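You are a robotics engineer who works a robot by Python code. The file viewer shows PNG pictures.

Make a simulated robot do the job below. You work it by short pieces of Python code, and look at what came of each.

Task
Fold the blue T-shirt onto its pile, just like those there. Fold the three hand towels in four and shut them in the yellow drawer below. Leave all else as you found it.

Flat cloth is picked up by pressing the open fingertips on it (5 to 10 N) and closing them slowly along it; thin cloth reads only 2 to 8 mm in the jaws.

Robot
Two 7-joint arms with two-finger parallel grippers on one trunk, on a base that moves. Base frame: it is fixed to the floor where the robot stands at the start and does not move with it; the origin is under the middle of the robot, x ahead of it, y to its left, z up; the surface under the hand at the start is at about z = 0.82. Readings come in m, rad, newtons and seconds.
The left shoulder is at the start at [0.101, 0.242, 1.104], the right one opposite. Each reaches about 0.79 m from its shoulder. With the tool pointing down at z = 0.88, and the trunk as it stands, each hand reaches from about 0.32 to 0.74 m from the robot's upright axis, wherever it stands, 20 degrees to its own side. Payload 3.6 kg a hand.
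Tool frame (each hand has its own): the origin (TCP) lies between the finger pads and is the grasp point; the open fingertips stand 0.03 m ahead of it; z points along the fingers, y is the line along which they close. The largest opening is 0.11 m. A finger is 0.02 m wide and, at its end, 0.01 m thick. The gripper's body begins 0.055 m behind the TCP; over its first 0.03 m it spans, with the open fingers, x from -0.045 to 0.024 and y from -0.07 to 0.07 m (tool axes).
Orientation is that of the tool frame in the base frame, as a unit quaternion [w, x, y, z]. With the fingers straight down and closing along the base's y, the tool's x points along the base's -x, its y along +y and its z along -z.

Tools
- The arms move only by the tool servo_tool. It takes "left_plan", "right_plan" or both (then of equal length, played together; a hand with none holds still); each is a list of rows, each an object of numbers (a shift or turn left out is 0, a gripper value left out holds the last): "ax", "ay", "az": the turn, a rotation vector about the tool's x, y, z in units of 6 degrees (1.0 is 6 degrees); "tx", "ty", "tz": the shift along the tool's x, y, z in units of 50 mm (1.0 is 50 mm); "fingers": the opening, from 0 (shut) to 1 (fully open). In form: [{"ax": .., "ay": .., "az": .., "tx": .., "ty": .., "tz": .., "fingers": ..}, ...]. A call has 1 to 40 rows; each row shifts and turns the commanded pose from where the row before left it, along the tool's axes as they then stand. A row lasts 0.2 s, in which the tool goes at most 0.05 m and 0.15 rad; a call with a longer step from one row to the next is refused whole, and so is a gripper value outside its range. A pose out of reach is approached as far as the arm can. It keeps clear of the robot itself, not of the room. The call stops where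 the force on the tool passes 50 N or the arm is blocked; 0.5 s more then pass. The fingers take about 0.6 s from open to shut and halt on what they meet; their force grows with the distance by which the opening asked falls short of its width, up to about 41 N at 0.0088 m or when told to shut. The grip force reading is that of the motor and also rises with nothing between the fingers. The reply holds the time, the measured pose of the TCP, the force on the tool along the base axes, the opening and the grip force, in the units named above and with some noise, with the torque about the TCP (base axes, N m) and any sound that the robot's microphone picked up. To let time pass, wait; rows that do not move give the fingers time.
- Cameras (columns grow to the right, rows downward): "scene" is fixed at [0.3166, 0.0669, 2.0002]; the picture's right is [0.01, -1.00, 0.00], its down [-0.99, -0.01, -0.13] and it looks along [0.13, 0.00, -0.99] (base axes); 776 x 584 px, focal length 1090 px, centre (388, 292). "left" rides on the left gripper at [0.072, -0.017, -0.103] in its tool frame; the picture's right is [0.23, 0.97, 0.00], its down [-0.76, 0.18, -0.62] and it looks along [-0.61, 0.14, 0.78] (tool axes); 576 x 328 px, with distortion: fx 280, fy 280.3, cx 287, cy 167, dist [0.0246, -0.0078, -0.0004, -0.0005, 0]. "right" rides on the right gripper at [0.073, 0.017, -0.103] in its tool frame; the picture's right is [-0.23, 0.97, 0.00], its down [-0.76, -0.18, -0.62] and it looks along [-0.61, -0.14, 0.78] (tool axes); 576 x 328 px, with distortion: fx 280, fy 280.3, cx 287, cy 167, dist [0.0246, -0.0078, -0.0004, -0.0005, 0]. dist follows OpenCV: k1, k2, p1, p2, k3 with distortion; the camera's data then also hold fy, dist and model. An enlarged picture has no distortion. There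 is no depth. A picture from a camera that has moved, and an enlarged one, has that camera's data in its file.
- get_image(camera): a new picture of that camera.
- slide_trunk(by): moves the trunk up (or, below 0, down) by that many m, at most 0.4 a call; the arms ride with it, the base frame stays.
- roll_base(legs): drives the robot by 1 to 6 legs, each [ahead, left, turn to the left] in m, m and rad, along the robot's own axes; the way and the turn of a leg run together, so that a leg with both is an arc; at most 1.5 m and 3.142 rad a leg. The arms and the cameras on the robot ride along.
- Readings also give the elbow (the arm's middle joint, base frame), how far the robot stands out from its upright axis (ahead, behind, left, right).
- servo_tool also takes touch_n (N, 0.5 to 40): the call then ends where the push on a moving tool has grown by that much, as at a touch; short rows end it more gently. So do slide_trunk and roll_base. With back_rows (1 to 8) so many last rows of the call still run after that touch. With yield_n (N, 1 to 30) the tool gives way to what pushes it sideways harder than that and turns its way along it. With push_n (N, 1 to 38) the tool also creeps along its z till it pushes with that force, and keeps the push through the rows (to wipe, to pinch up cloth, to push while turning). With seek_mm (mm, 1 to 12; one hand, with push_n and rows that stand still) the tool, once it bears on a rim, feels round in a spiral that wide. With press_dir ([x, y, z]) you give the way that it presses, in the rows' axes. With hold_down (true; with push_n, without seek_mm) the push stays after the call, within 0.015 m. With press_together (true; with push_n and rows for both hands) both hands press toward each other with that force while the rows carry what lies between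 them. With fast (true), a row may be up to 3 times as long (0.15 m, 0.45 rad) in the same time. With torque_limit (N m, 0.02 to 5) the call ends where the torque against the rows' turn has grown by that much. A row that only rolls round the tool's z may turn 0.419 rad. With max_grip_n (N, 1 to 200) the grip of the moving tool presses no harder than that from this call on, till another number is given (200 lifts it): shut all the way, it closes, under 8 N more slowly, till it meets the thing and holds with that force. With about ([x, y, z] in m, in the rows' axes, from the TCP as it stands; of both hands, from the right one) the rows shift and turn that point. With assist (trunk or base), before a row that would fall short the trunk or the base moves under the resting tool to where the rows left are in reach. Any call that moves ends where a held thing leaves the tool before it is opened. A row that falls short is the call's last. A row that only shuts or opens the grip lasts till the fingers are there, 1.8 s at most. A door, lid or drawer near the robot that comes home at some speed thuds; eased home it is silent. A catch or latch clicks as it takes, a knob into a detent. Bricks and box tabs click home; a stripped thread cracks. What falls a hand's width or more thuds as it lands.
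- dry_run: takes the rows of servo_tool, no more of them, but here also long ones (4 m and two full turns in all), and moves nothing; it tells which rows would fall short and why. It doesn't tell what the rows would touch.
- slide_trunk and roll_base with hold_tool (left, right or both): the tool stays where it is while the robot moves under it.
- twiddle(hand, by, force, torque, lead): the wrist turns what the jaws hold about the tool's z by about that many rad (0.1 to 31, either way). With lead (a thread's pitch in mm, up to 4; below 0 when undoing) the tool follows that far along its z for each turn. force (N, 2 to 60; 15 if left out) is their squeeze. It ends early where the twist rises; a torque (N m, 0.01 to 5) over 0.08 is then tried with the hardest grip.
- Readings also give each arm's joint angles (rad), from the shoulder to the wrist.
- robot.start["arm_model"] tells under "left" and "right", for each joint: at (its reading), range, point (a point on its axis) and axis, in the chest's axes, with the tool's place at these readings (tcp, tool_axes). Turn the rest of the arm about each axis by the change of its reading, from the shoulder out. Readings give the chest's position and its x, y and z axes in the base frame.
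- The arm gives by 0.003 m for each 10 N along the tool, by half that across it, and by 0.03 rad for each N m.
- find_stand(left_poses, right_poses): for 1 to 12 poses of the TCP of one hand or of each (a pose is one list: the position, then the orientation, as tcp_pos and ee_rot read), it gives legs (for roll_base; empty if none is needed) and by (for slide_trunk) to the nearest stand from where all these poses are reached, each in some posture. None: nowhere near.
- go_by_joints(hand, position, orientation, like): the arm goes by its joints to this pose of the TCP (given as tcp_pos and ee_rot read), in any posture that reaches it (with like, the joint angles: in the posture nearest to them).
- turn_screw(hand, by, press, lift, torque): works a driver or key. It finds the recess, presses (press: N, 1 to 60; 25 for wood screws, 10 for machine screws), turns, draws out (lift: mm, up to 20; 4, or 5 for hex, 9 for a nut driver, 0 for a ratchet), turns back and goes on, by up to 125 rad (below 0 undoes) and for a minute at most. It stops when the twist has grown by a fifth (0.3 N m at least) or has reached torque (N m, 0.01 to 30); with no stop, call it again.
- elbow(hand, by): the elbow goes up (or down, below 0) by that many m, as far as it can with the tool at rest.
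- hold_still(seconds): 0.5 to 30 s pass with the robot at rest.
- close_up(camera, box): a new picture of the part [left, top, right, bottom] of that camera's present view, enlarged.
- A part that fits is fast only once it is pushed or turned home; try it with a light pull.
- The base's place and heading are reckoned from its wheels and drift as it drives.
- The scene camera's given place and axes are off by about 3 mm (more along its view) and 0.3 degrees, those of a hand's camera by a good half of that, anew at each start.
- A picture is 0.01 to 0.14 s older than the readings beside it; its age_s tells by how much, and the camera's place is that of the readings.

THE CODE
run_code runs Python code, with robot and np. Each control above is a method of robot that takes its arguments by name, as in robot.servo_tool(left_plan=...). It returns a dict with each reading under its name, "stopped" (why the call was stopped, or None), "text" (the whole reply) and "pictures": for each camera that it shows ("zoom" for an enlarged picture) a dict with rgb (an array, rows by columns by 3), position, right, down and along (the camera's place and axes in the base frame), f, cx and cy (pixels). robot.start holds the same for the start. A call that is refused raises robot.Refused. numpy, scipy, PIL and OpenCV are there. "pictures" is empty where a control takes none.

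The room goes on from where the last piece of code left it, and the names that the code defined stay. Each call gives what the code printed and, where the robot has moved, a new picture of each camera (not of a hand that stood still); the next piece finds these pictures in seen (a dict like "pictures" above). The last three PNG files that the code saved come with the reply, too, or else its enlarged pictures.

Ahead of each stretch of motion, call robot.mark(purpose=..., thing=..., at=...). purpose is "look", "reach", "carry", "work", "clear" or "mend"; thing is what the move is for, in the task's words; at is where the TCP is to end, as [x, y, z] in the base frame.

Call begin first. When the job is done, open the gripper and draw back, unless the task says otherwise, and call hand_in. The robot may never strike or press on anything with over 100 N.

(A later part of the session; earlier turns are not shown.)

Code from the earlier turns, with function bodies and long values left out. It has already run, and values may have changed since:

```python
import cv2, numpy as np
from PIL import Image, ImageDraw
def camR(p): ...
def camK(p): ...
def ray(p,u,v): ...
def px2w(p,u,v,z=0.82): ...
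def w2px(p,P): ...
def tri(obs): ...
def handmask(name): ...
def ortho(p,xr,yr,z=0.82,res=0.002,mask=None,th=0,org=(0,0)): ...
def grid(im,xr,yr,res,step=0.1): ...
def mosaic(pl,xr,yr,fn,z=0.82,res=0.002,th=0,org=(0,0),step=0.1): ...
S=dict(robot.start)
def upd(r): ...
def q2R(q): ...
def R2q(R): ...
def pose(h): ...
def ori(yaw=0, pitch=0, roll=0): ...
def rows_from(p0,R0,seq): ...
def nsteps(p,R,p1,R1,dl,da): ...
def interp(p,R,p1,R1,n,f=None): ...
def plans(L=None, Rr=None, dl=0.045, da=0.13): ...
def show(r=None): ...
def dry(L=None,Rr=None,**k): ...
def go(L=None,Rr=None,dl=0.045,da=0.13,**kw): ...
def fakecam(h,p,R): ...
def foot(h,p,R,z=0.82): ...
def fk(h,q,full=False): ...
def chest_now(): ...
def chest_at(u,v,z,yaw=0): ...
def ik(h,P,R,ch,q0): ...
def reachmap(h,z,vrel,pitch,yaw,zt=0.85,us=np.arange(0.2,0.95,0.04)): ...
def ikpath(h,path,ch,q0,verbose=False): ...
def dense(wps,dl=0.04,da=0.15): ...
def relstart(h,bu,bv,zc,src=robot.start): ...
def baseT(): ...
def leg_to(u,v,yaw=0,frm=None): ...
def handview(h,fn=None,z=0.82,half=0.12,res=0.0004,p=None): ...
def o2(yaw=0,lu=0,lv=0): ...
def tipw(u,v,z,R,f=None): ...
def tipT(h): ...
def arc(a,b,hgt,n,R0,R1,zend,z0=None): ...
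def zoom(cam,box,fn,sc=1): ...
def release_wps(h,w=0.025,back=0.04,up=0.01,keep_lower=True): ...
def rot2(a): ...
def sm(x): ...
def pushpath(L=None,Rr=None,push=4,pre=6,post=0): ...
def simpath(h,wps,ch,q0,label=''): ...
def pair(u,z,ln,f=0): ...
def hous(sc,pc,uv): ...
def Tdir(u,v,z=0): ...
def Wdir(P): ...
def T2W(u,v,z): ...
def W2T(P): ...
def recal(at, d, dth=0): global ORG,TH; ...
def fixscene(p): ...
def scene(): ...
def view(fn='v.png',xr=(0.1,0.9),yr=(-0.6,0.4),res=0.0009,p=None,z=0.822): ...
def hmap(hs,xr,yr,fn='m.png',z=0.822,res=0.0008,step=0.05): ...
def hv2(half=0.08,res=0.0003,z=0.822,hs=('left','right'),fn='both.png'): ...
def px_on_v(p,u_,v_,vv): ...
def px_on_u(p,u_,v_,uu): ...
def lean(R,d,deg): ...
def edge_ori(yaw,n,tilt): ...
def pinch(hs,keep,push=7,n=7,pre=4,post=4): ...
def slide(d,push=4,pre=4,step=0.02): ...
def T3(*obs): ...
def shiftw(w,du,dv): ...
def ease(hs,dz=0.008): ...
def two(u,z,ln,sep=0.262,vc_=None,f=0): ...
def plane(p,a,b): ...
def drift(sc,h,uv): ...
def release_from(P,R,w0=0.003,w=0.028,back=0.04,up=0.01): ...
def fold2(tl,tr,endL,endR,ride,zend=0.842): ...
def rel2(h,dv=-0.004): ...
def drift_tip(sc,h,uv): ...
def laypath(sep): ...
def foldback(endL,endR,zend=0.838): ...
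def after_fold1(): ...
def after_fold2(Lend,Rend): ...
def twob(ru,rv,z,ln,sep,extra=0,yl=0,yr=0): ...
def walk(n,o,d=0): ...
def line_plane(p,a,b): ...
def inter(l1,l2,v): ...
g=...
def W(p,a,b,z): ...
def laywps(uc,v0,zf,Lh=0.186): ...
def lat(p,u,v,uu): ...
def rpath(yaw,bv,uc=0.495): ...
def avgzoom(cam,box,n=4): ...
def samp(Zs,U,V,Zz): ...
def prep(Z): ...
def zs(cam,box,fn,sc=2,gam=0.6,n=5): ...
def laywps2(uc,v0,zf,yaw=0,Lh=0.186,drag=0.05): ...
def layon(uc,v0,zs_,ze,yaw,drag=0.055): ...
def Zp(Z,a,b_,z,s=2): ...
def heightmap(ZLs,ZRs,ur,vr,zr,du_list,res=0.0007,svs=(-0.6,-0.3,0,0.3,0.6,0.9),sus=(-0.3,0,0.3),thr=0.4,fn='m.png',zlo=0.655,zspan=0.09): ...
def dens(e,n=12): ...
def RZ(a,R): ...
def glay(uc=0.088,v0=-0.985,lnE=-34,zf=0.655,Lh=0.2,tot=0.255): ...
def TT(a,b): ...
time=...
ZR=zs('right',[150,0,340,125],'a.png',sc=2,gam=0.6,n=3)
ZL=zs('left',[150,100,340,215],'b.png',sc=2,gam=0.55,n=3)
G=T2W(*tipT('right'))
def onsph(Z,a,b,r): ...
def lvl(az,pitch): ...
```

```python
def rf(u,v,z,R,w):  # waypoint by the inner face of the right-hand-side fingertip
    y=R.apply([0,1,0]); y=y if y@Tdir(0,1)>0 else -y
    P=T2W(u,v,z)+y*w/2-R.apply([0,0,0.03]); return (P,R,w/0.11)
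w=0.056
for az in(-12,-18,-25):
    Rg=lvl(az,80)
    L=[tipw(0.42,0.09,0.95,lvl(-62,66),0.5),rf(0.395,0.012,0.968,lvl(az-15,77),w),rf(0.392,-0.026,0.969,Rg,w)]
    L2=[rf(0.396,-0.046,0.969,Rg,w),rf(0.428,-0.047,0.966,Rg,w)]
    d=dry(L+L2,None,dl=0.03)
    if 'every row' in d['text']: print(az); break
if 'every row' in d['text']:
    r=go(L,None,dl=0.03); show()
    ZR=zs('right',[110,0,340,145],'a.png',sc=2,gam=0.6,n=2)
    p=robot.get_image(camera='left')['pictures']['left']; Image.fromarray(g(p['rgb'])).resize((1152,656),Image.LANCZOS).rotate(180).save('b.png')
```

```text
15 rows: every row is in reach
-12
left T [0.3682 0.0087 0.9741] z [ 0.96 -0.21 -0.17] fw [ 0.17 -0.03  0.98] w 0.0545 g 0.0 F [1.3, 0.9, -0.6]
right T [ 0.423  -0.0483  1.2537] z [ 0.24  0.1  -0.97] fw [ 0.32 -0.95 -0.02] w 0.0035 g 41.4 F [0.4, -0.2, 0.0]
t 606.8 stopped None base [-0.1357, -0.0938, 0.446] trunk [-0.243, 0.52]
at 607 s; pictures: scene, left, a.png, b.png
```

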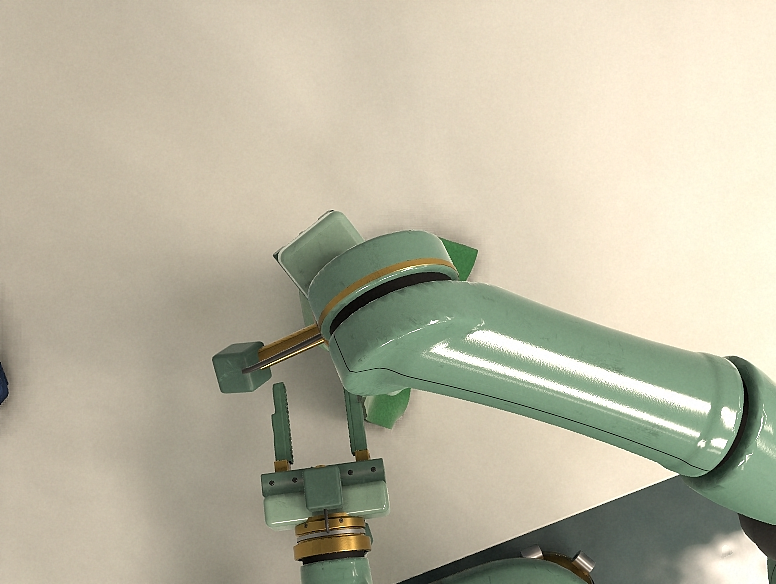

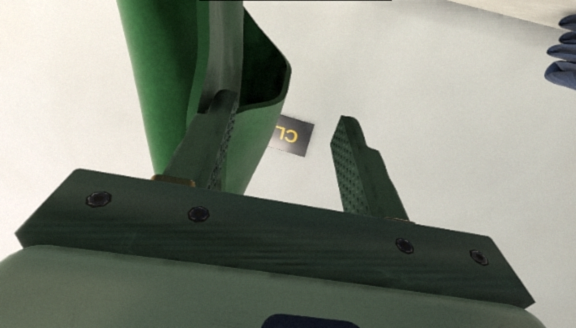

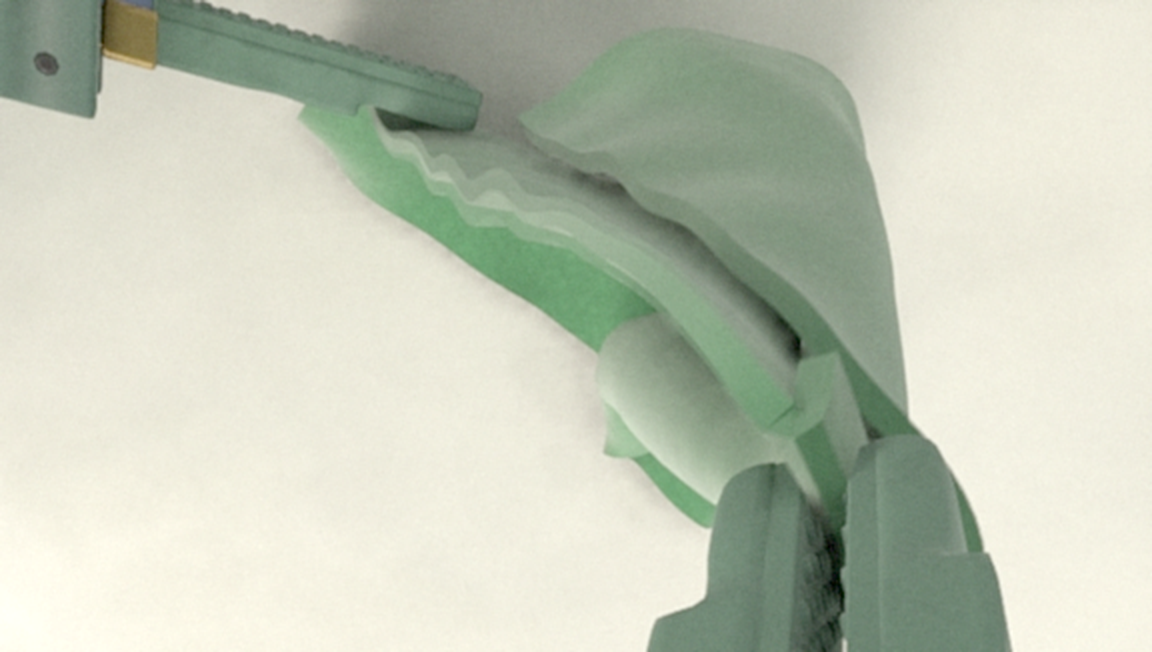

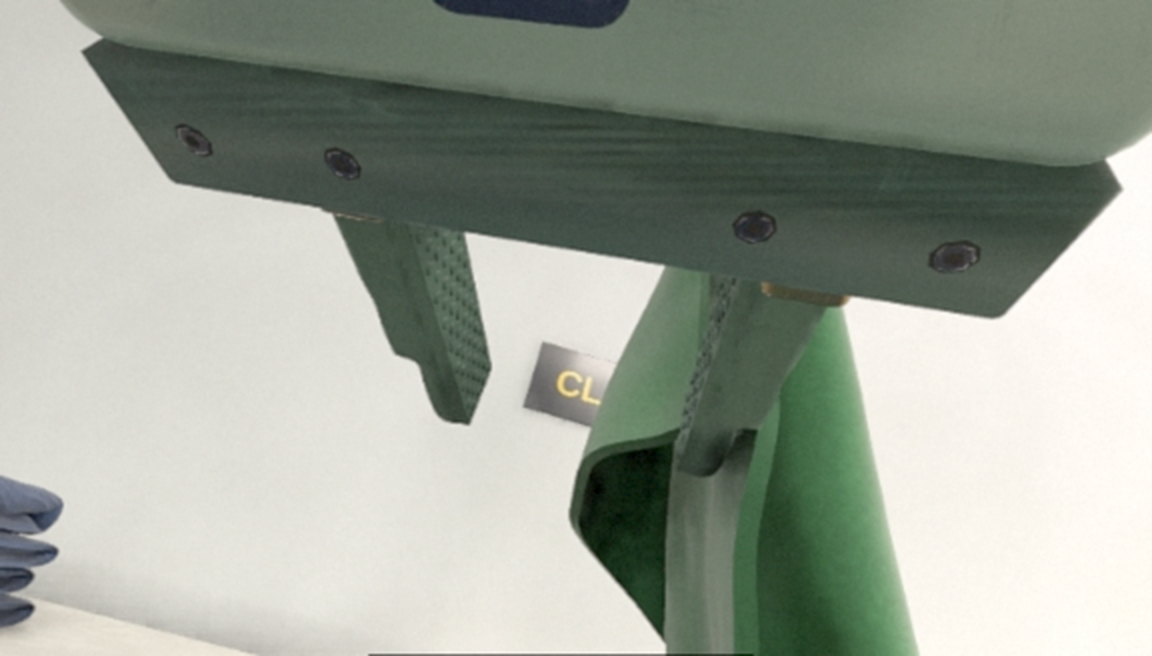

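```python
r=go([rf(0.393,-0.038,0.969,Rg,w),rf(0.396,-0.047,0.969,Rg,w)],None,dl=0.012); show()
time.sleep(1)
ZR=zs('right',[110,0,340,145],'a.png',sc=2,gam=0.6,n=1)
ZL=zs('left',[170,40,380,190],'b.png',sc=2,gam=0.5,n=1)
```

```text
left T [ 0.3727 -0.0146  0.9746] z [ 0.96 -0.21 -0.17] fw [ 0.17 -0.03  0.98] w 0.0545 g 0.0 F [1.1, 0.7, -0.7]
right T [ 0.423  -0.0485  1.2536] z [ 0.24  0.1  -0.97] fw [ 0.32 -0.95 -0.02] w 0.0035 g 41.2 F [-0.1, -0.3, 0.1]
t 608.6 stopped None base [-0.1357, -0.0938, 0.446] trunk [-0.243, 0.52]
at 609 s; pictures: scene, left, a.png, b.png
```

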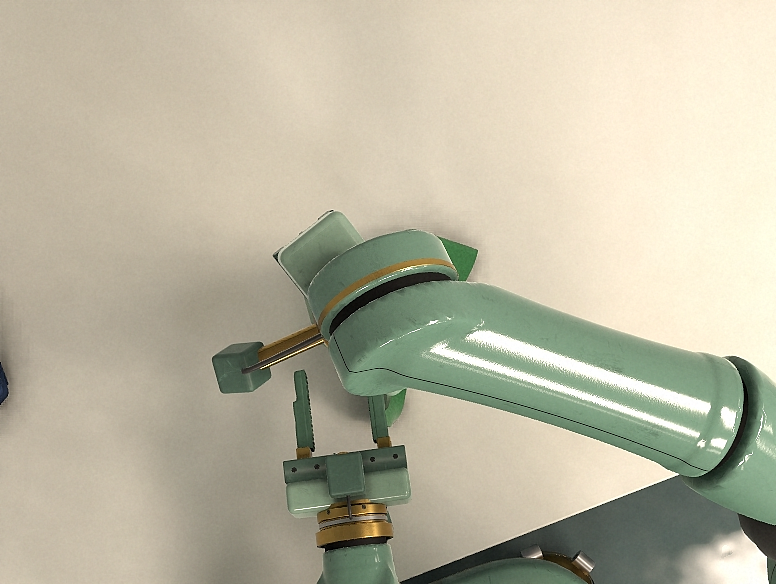

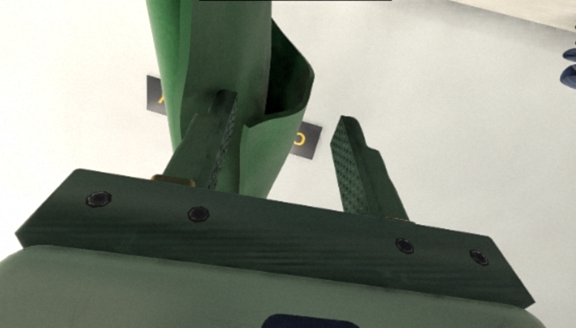

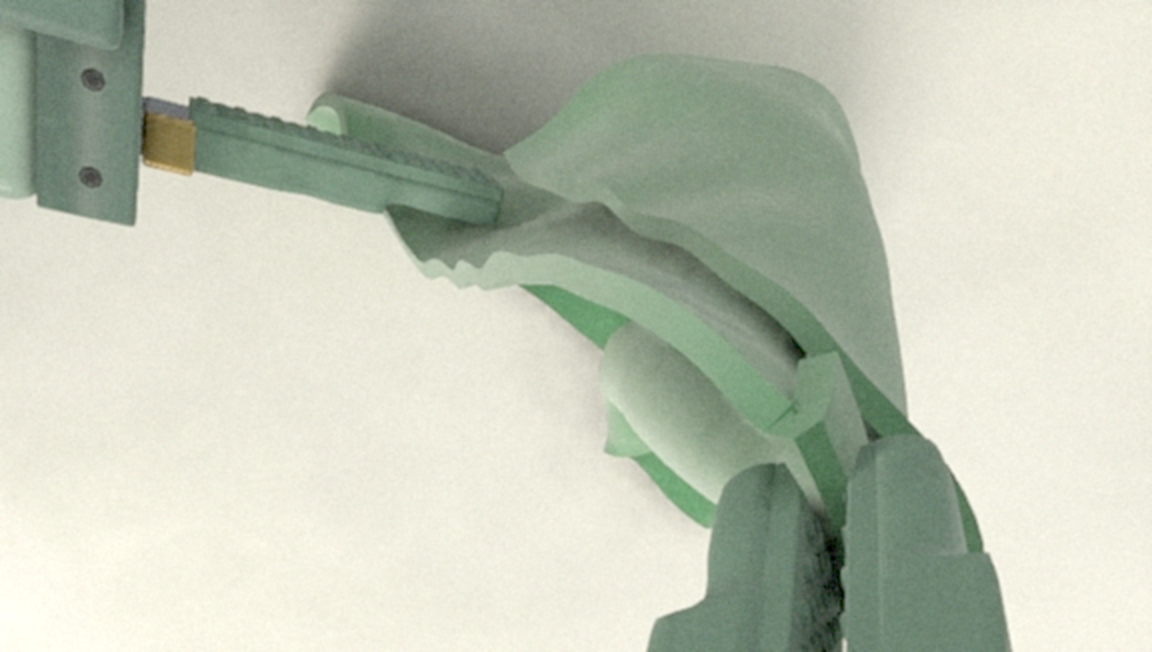

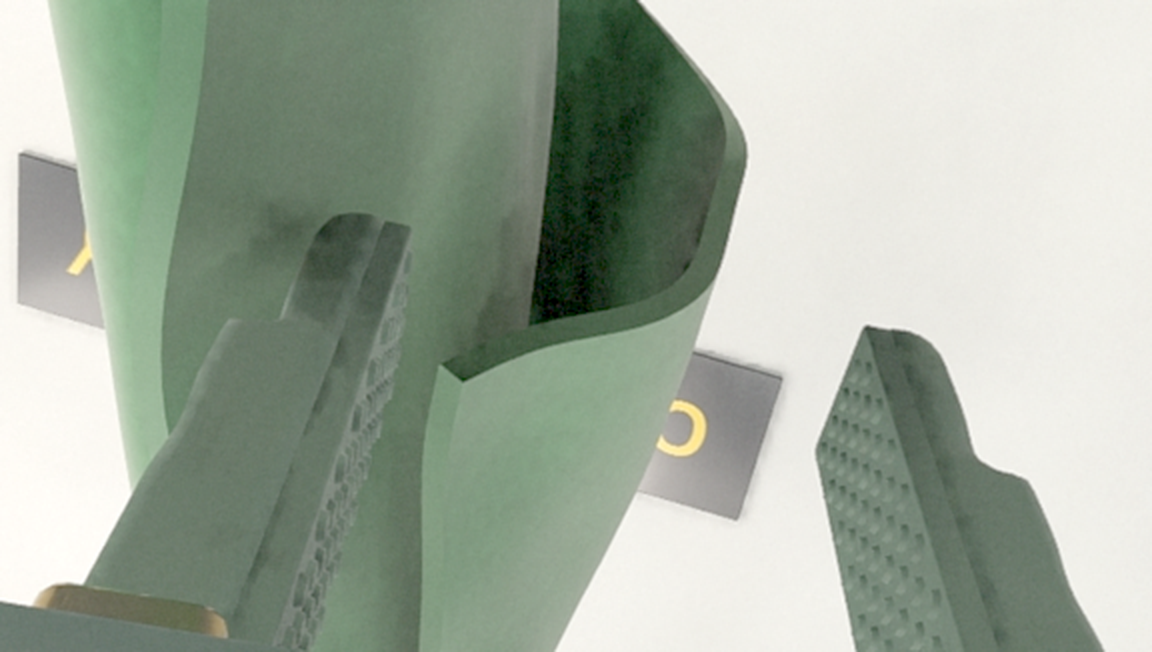

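```python
print(T3((ZR,505/2,153/2),(ZL,452/2,372/2)))
print('finger tip top inner',T3((ZR,502/2,188/2),(ZL,408/2,300/2)))
P,R=pose('left'); y=R.apply([0,1,0]); y=y if y@Tdir(0,1)>0 else -y
for x in(-0.01,0.01): print(W2T(P-y*S['left_width']/2+R.apply([x,0,0.03])).round(3))
for a,b_ in[(600,195),(700,245)]:
    o=np.array(ZR['position']); d=ray(ZR,a/2,b_/2); print([W2T(o+d*t).round(3) for t in(0.25,0.3,0.35,0.38)])
```

```text
(array([ 0.396, -0.041,  0.976]), array([0.0003, 0.0003]))
finger tip top inner (array([ 0.396, -0.049,  0.969]), array([0.002, 0.002]))
[ 0.398 -0.048  0.979]
[ 0.394 -0.047  0.96 ]
[array([ 0.41 , -0.027,  1.114]), array([ 0.414, -0.035,  1.065]), array([ 0.418, -0.044,  1.016]), array([ 0.42 , -0.049,  0.986])]
[array([ 0.427, -0.034,  1.117]), array([ 0.435, -0.044,  1.069]), array([ 0.442, -0.054,  1.02 ]), array([ 0.447, -0.06 ,  0.991])]
at 609 s; pictures: none, as the robot has not moved
```

```python
r=go([rf(0.404,-0.051,0.976,Rg,w),rf(0.416,-0.052,0.986,Rg,w),rf(0.426,-0.051,0.992,Rg,w)],None,dl=0.012); show()
time.sleep(1)
ZR=zs('right',[110,0,340,145],'a.png',sc=2,gam=0.6,n=1)
ZL=zs('left',[170,20,380,190],'b.png',sc=2,gam=0.5,n=1)
```

```text
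left T [ 0.4028 -0.0167  0.9969] z [ 0.96 -0.21 -0.17] fw [ 0.17 -0.04  0.98] w 0.0545 g 0.0 F [1.3, 0.6, -0.5]
right T [ 0.4229 -0.0487  1.2537] z [ 0.24  0.1  -0.97] fw [ 0.32 -0.95 -0.02] w 0.0035 g 41.5 F [0.3, -0.3, 0.3]
t 610.0 stopped None base [-0.1357, -0.0938, 0.446] trunk [-0.243, 0.52]
at 611 s; pictures: scene, left, a.png, b.png
```

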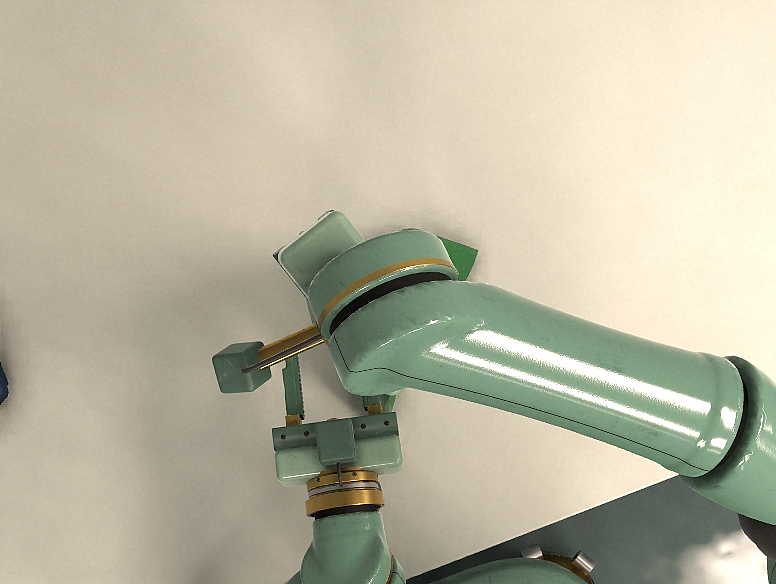

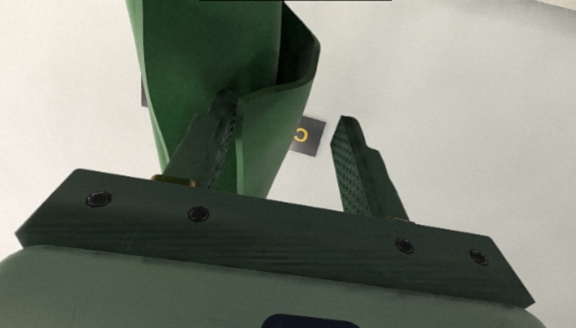

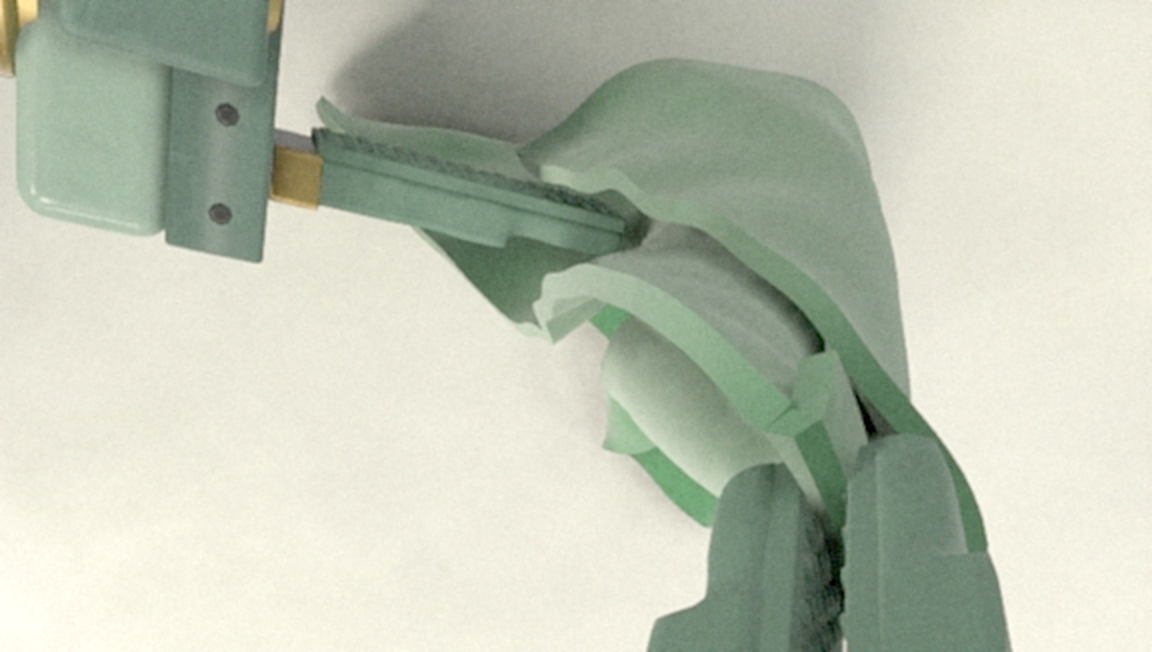

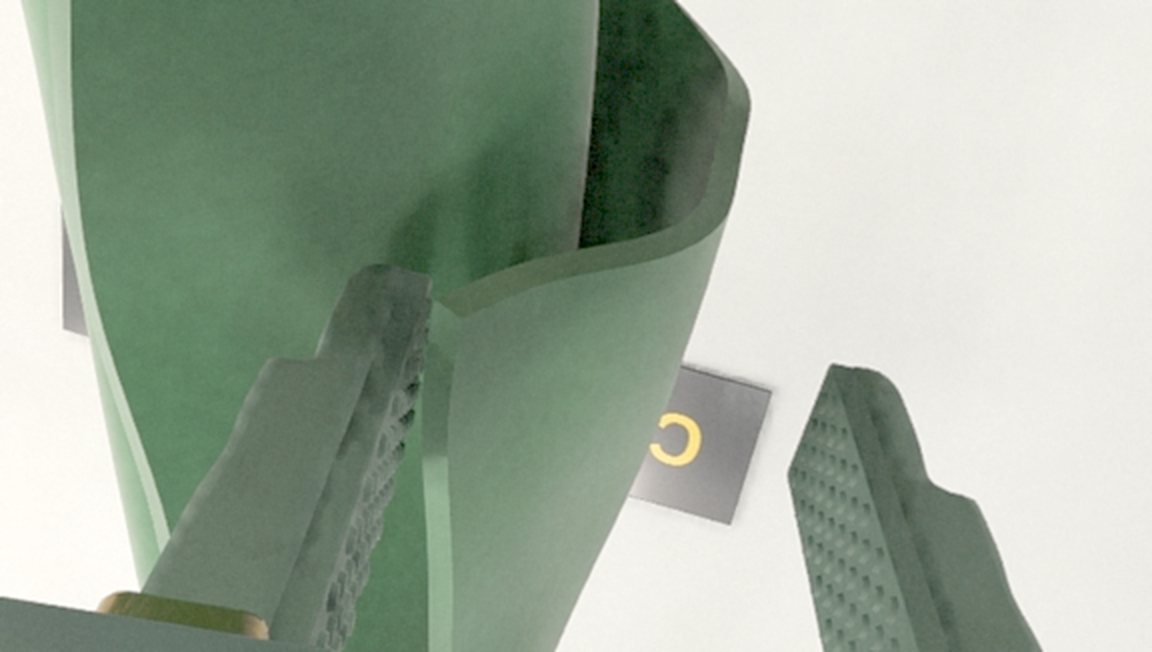

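```python
print(T3((ZR,520/2,153/2),(ZL,447/2,308/2)))
P,R=pose('left'); P2=P+[0,0,0.003]+Tdir(-0.002,0)
r=go([(P2,R,0.3),(P2,R,0.15),(P2,R,0.0),(P2,R,0.0),(P2,R,0.0)],None); show()
ZR=zs('right',[110,0,340,145],'a.png',sc=2,gam=0.6,n=1)
ZL=zs('left',[190,30,380,200],'b.png',sc=2,gam=0.5,n=2)
```

```text
(array([ 0.4  , -0.04 ,  0.978]), array([0.0004, 0.0004]))
left T [ 0.4018 -0.0167  1.0006] z [ 0.96 -0.2  -0.17] fw [ 0.17 -0.04  0.98] w 0.003 g 36.3 F [1.4, 0.5, -0.6]
right T [ 0.4231 -0.0487  1.2536] z [ 0.24  0.1  -0.97] fw [ 0.32 -0.95 -0.02] w 0.0035 g 41.0 F [0.1, -0.3, 0.4]
t 612.5 stopped None base [-0.1357, -0.0938, 0.446] trunk [-0.243, 0.52]
at 613 s; pictures: scene, left, a.png, b.png
```

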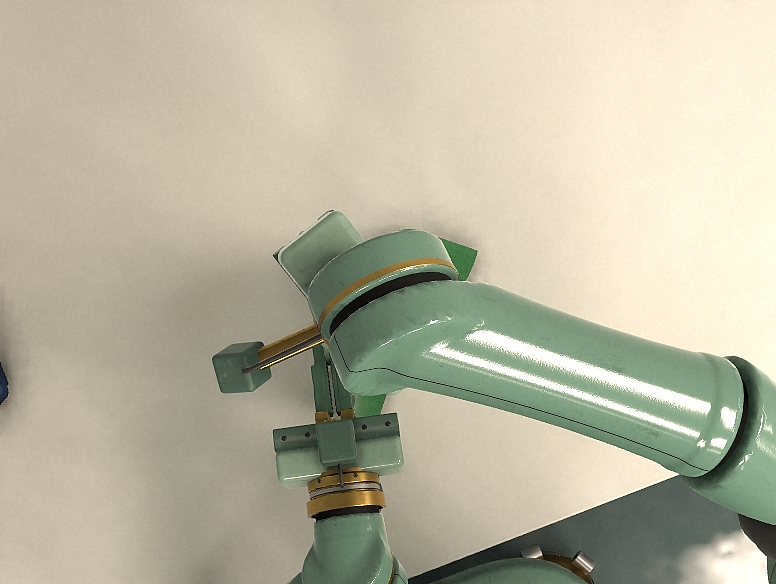

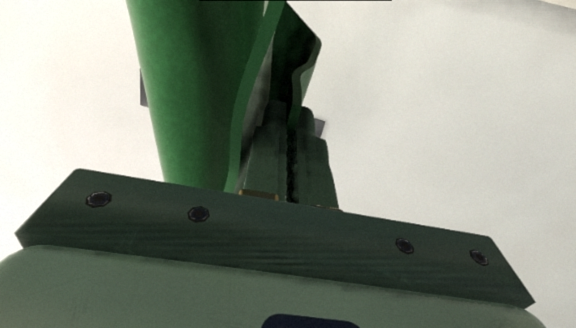

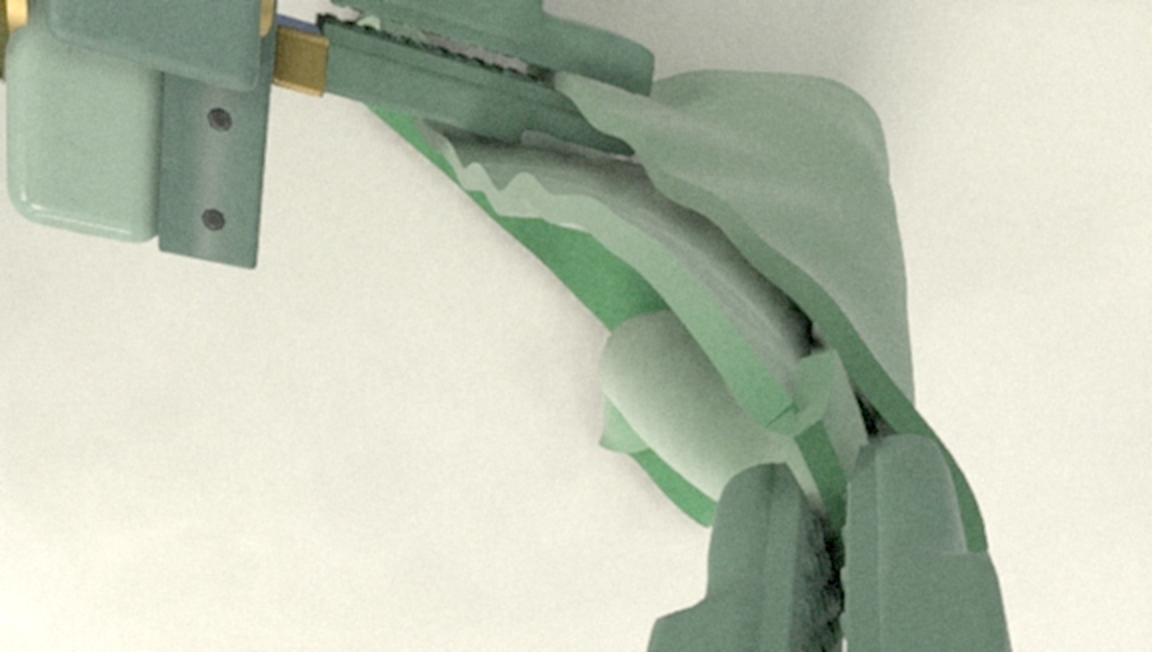

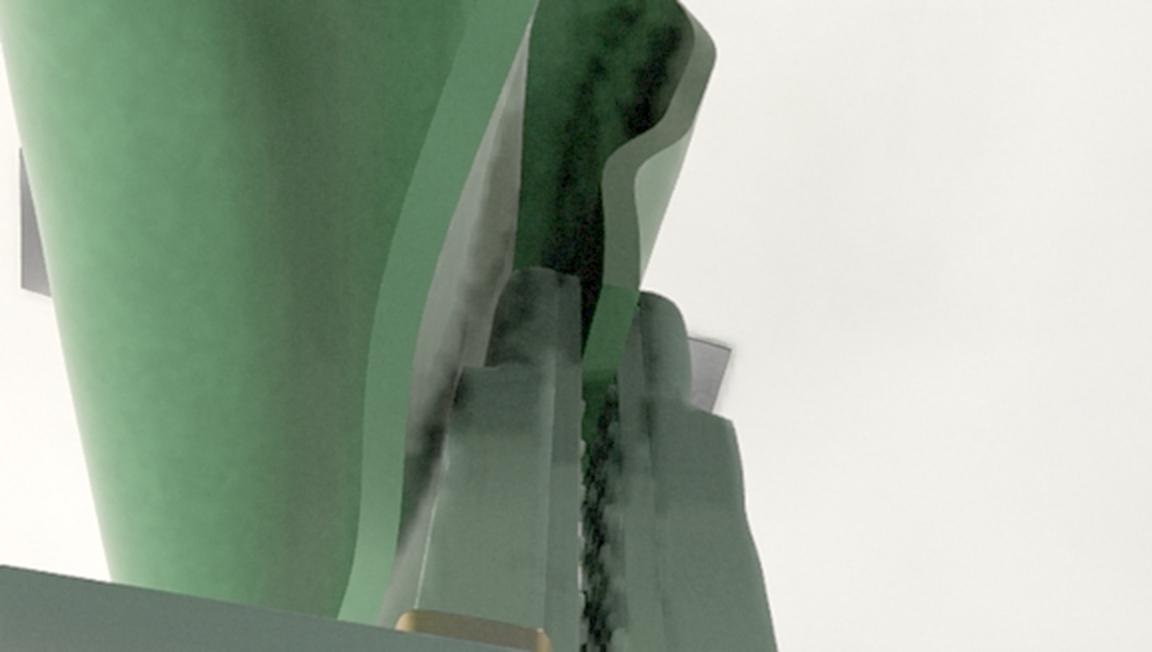

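```python
vc=-0.055
L=[tipw(0.425,0.04,1.03,lvl(-45,70),0),tipw(0.405,0.085,1.10,lean(lvl(-78,48),(1,0),6),0),tipw(0.365,0.09,1.185,o2(-90,22,-20),0),tipw(0.30,vc+0.126,1.265,o2(-90,38),0)]
Rr=[tipw(0.425,-0.06,1.228,o2(-35,16,4),0),tipw(0.405,-0.10,1.235,o2(10,20,4),0),tipw(0.365,-0.145,1.25,o2(55,28,3),0),tipw(0.30,vc-0.126,1.265,o2(90,38),0)]
d=dry(L,Rr,dl=0.035)
if 'every row' in d['text']:
    r=go(L,Rr,dl=0.035); show(); print(tipT('left'),tipT('right'))
    time.sleep(1)
    Z=zs('scene',[150,250,650,584],'a.png',sc=1.4,gam=0.7,n=1)
```

```text
25 rows: every row is in reach
left T [0.2806 0.0703 1.2882] z [ 0.61 -0.   -0.79] fw [ 0. -1.  0.] w 0.003 g 36.5 F [1.4, -2.0, -1.1]
right T [ 0.2811 -0.1809  1.2883] z [ 0.62  0.01 -0.79] fw [-0.  1.  0.] w 0.0037 g 41.0 F [-0.3, 1.7, 0.4]
t 618.4 stopped None base [-0.1357, -0.0938, 0.446] trunk [-0.243, 0.52]
[0.2991 0.0702 1.2645] [ 0.2996 -0.1808  1.2647]
at 620 s; pictures: scene, right, left, a.png
```

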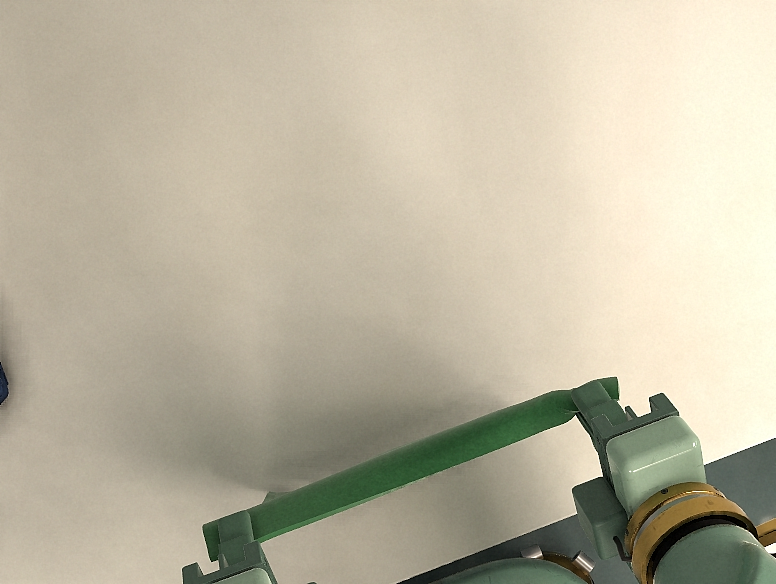

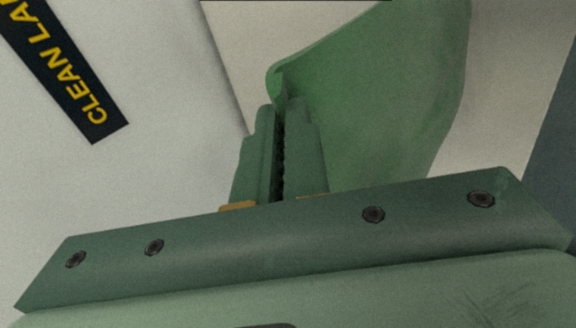

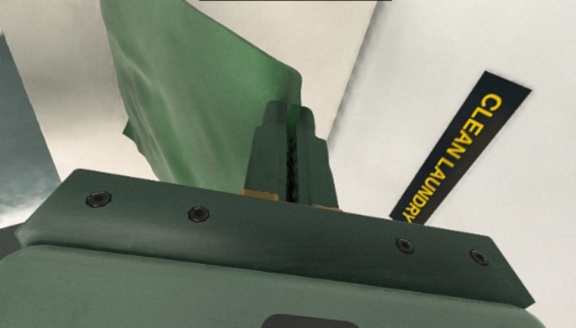

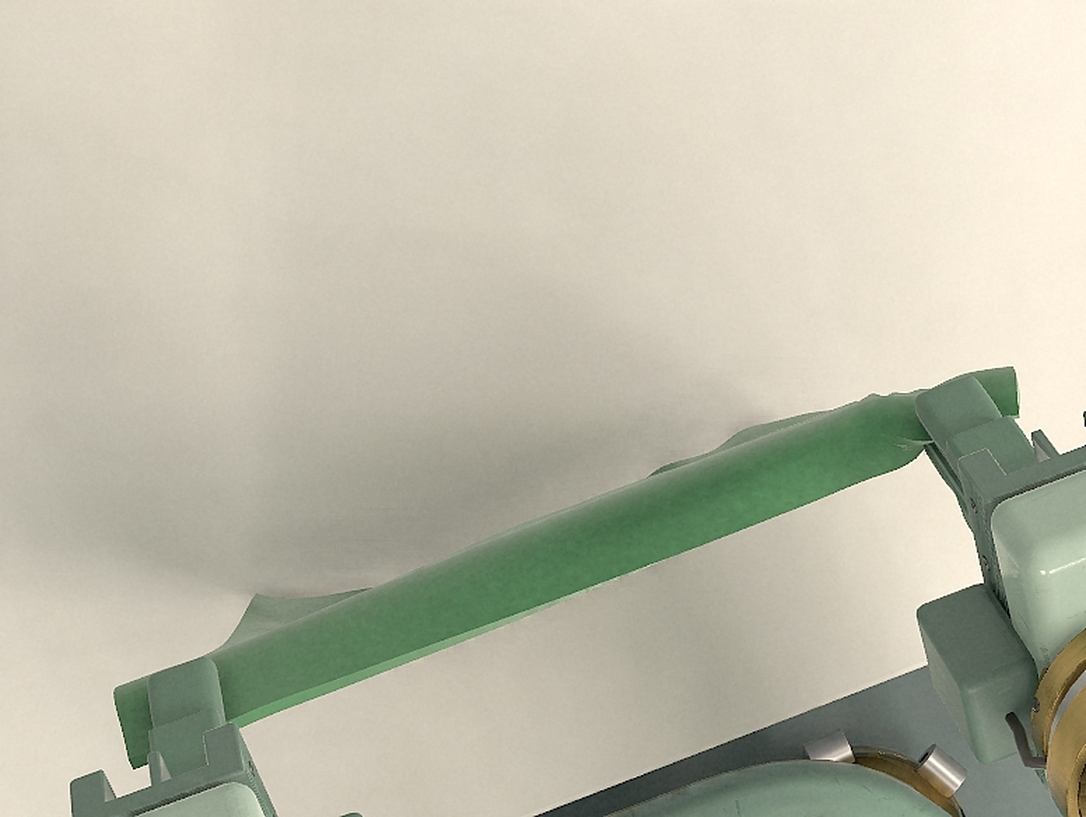

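```python
L,Rr=laypath(0.248)
if L:
    robot.mark(purpose='mend',thing='green hand towel',at=[float(x) for x in Rr[-1][0]])
    r=go(L,Rr,dl=0.035); show(); print(tipT('left'),tipT('right'))
    p=view('v.png',xr=(0.12,0.7),yr=(-0.35,0.25),res=0.0006)
```

```text
24 rows: left hand would fall short: row 5, 6 (row 5: joint 1, 5 at its end (1 is at the shoulder); short by 0.023 m and 0.017 rad; another posture of the arm reaches the last pose; with assist the robot looks for a place from which the rows are in reach)
right hand would fall short: row 5, 6 (row 5: joint 1, 5 at its end (1 is at the shoulder); short by 0.023 m and 0.017 rad; another posture of the arm reaches the last pose; with assist the robot looks for a place from which the rows are in reach)
22 rows: left hand would fall short: row 4, 5 (row 4: joint 1, 5 at its end (1 is at the shoulder); short by 0.012 m and 0.035 rad; another posture of the arm reaches the last pose; with assist the robot looks for a place from which the rows are in reach)
right hand would fall short: row 4, 5 (row 4: joint 1, 5 at its end (1 is at the shoulder); short by 0.012 m and 0.035 rad; another posture of the arm reaches the last pose; with assist the robot looks for a place from which the rows are in reach)
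24 rows: left hand would fall short: row 6 (row 6: joint 1, 5 at its end (1 is at the shoulder); short by 0.026 m and 0.017 rad; another posture of the arm reaches the last pose; with assist the robot looks for a place from which the rows are in reach)
right hand would fall short: row 6 (row 6: joint 1, 5 at its end (1 is at the shoulder); short by 0.025 m and 0.017 rad; another posture of the arm reaches the last pose; with assist the robot looks for a place from which the rows are in reach)
23 rows: left hand would fall short: row 4, 5, 6 (row 4: joint 1, 5 at its end (1 is at the shoulder); short by 0.005 m and 0.017 rad; another posture of the arm reaches the last pose; with assist the robot looks for a place from which the rows are in reach)
right hand would fall short: row 4, 5, 6 (row 4: joint 1, 5 at its end (1 is at the shoulder); short by 0.005 m and 0.017 rad; another posture of the arm reaches the last pose; with assist the robot looks for a place from which the rows are in reach)
22 rows: left hand would fall short: row 5 (row 5: joint 1, 5 at its end (1 is at the shoulder); short by 0.033 m and 0.052 rad; another posture of the arm reaches the last pose; with assist the robot looks for a place from which the rows are in reach)
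right hand would fall short: row 5 (row 5: joint 1, 5 at its end (1 is at the shoulder); short by 0.033 m and 0.052 rad; another posture of the arm reaches the last pose; with assist the robot looks for a place from which the rows are in reach)
at 623 s; pictures: scene
```

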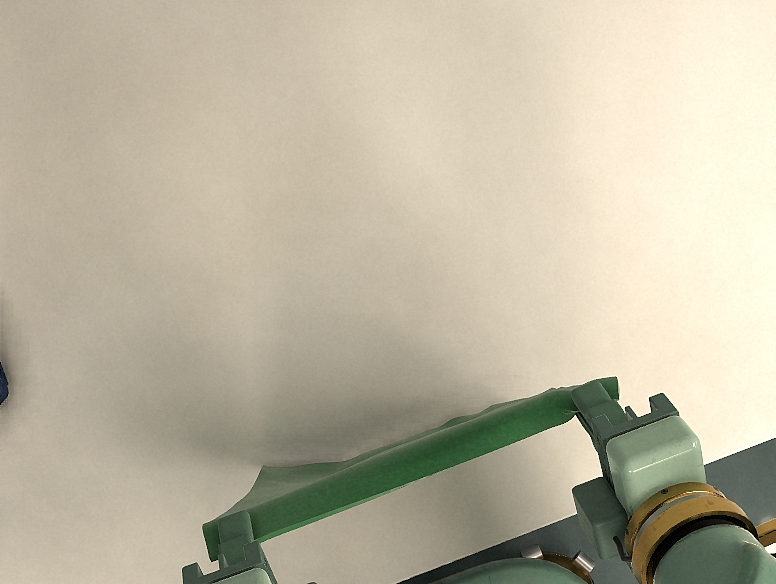

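```python
sep=0.248
for u0,l0 in[(0.185,33),(0.195,33),(0.205,33)]:
    path=[(0.285,1.268,38),(0.24,1.272,37),(u0+0.012,1.268,l0+2),(u0,1.258,l0),(u0+0.003,1.245,l0-1),(u0+0.03,1.228,30),(u0+0.075,1.205,29),(0.39,1.125,28),(0.49,1.045,34),(0.56,0.98,40)]
    Wp=[two(*p,sep=sep) for p in path]; L=[w[0] for w in Wp]; Rr=[w[1] for w in Wp]
    d=dry(L,Rr,dl=0.025)
    if 'every row' in d['text']: print(u0); break
if 'every row' in d['text']:
    robot.mark(purpose='mend',thing='green hand towel',at=[float(x) for x in Rr[-1][0]])
    r=go(L,Rr,dl=0.025); show(); print(tipT('left'),tipT('right'))
    p=view('v.png',xr=(0.12,0.7),yr=(-0.35,0.25),res=0.0006)
```

```text
29 rows: left hand would fall short: row 5, 6 (row 5: joint 1, 5 at its end (1 is at the shoulder); short by 0.015 m and 0.017 rad; another posture of the arm reaches the last pose; with assist the robot looks for a place from which the rows are in reach)
right hand would fall short: row 5, 6 (row 5: joint 1, 5 at its end (1 is at the shoulder); short by 0.015 m and 0.017 rad; another posture of the arm reaches the last pose; with assist the robot looks for a place from which the rows are in reach)
28 rows: left hand would fall short: row 5, 6 (row 5: joint 1, 5 at its end (1 is at the shoulder); short by 0.006 m and 0.0 rad; another posture of the arm reaches the last pose; with assist the robot looks for a place from which the rows are in reach)
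right hand would fall short: row 5, 6 (row 5: joint 1, 5 at its end (1 is at the shoulder); short by 0.006 m and 0.0 rad; another posture of the arm reaches the last pose; with assist the robot looks for a place from which the rows are in reach)
27 rows: left hand would fall short: row 5 (row 5: joint 1, 5 at its end (1 is at the shoulder); short by 0.008 m and 0.017 rad; another posture of the arm reaches the last pose; with assist the robot looks for a place from which the rows are in reach)
right hand would fall short: row 5 (row 5: joint 1, 5 at its end (1 is at the shoulder); short by 0.008 m and 0.017 rad; another posture of the arm reaches the last pose; with assist the robot looks for a place from which the rows are in reach)
at 623 s; pictures: scene
```

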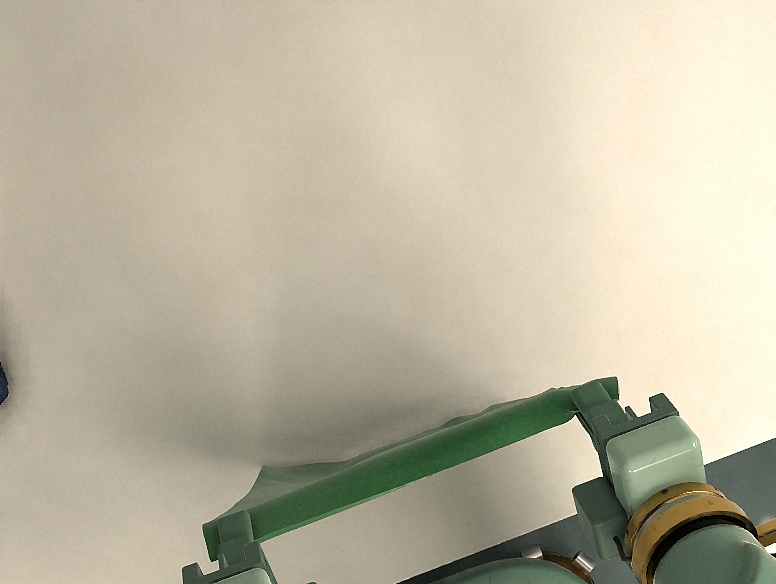

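```python
found=None
for u0 in(0.2,0.215,0.23,0.245):
    for l0 in(24,32,42):
        e=u0-0.185
        path=[(0.285,1.267,(38*2+l0)/3),((0.285+u0)/2,1.268,(38+2*l0)/3),(u0+0.012,1.262,l0),(u0,1.253,l0),(u0+0.004,1.243,l0),(u0+0.03,1.228,(l0+30)/2),(u0+0.075,1.205,29),(0.39+e,1.125,28),(0.49+e,1.045,34),(0.555+e,0.98,40)]
        Wp=[two(*p,sep=sep) for p in path]; L=[w[0] for w in Wp]; Rr=[w[1] for w in Wp]
        t=robot.dry_run(**plans(L,Rr,0.025))['text']; print(u0,l0,t[:110])
        if 'every row' in t: found=(u0,l0); break
    if found: break
print(found)
```

```text
0.2 24 left hand would fall short: row 3, 4, 5 (row 3: joint 1, 5 at its end (1 is at the shoulder); short by 0.005 m
0.2 32 left hand would fall short: row 5 (row 5: joint 1, 5 at its end (1 is at the shoulder); short by 0.009 m and 0
0.2 42 every row is in reach
(0.2, 42)
at 623 s; pictures: scene
```

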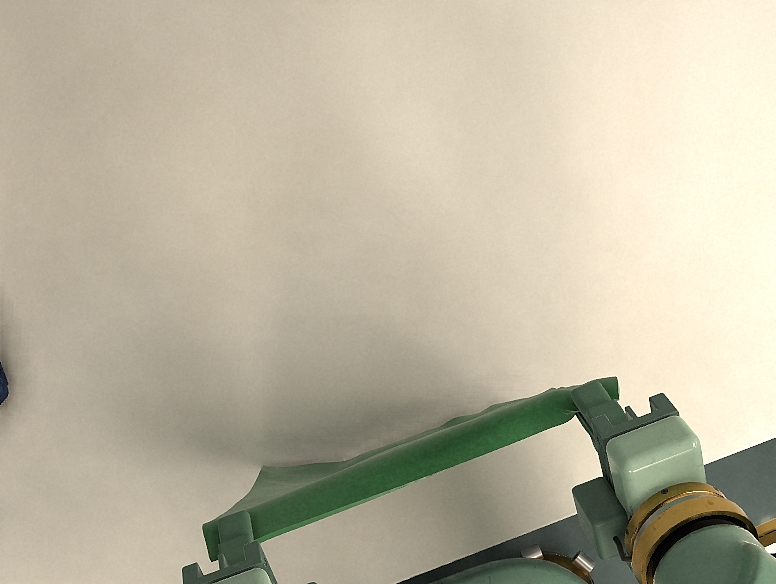

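```python
Zs=fixscene(zs('scene',[190,420,390,570],'a.png',sc=1.4,gam=0.7,n=2))
ZL=zs('left',[70,0,320,190],'b.png',sc=2,gam=0.6,n=2)
ZR=zs('right',[250,0,520,190],'c.png',sc=2,gam=0.6,n=2)
```

```text
at 623 s; pictures: a.png, b.png, c.png
```

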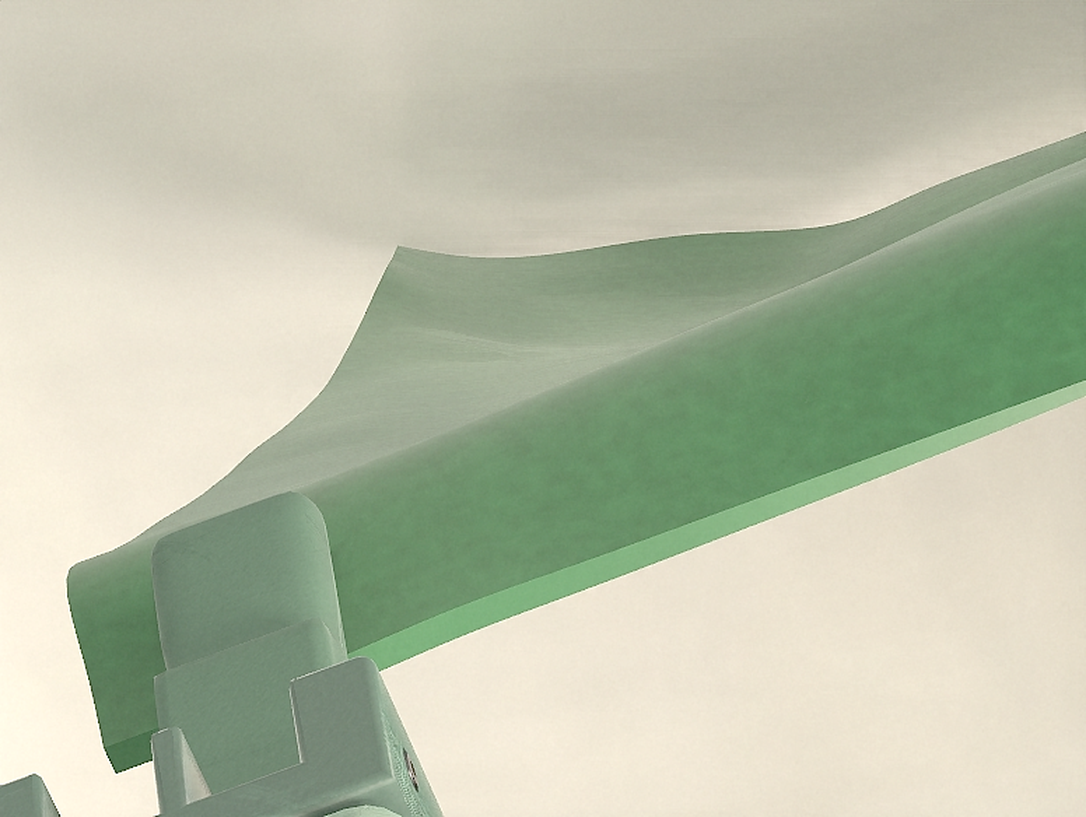

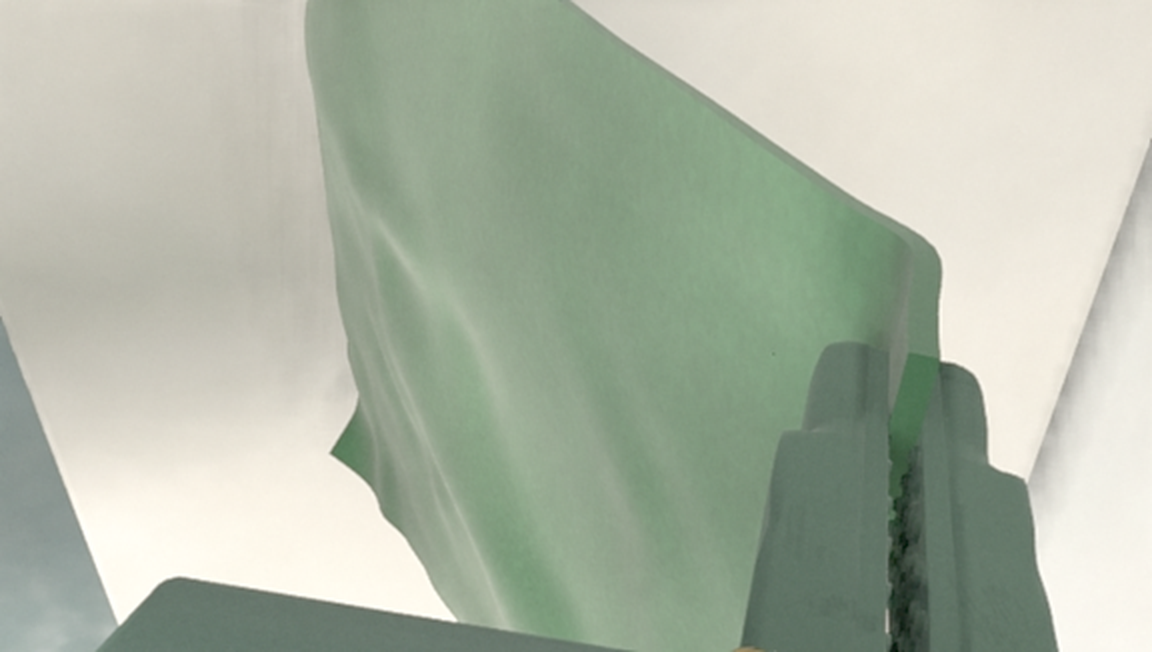

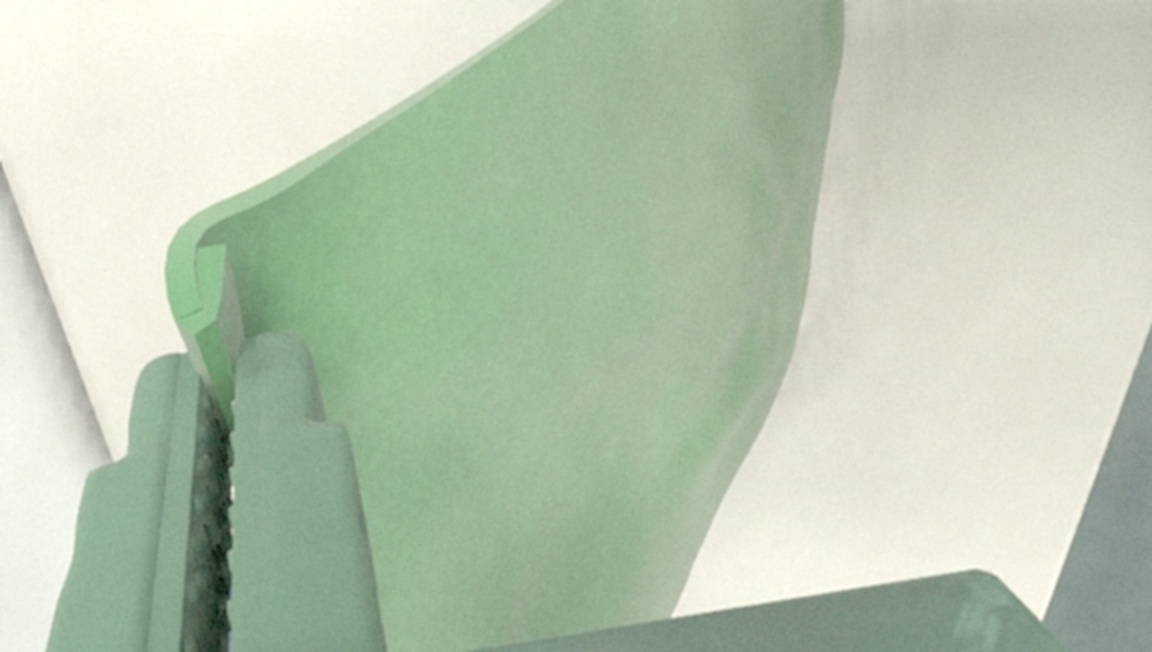

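```python
u0,l0=0.2,42
path=[(0.285,1.267,39),(0.243,1.268,41),(u0+0.012,1.262,l0),(u0,1.253,l0),(u0+0.004,1.243,l0),(u0+0.03,1.231,37),(u0+0.075,1.220,32),(u0+0.125,1.19,29),(0.405,1.125,28),(0.50,1.045,34),(0.565,0.98,40)]
Wp=[two(*p,sep=sep) for p in path]; L=[w[0] for w in Wp]; Rr=[w[1] for w in Wp]
d=dry(L,Rr,dl=0.025)
if 'every row' in d['text']:
    robot.mark(purpose='mend',thing='green hand towel',at=[float(x) for x in Rr[-1][0]])
    r=go(L,Rr,dl=0.025); show(); print(tipT('left'),tipT('right'))
    p=view('v.png',xr=(0.12,0.7),yr=(-0.35,0.25),res=0.0006)
```

```text
28 rows: every row is in reach
left T [0.5466 0.07   1.0028] z [ 0.64  0.   -0.77] fw [-0.   -1.   -0.01] w 0.003 g 36.2 F [1.0, -0.3, -0.5]
right T [ 0.5458 -0.1803  1.0031] z [ 0.64 -0.01 -0.77] fw [ 0.    1.   -0.01] w 0.0037 g 40.9 F [-0.2, 0.4, 0.3]
t 629.2 stopped None base [-0.1357, -0.0938, 0.446] trunk [-0.243, 0.52]
[0.5658 0.0701 0.9798] [ 0.565  -0.1805  0.9801]
at 629 s; pictures: scene, right, left, v.png
```

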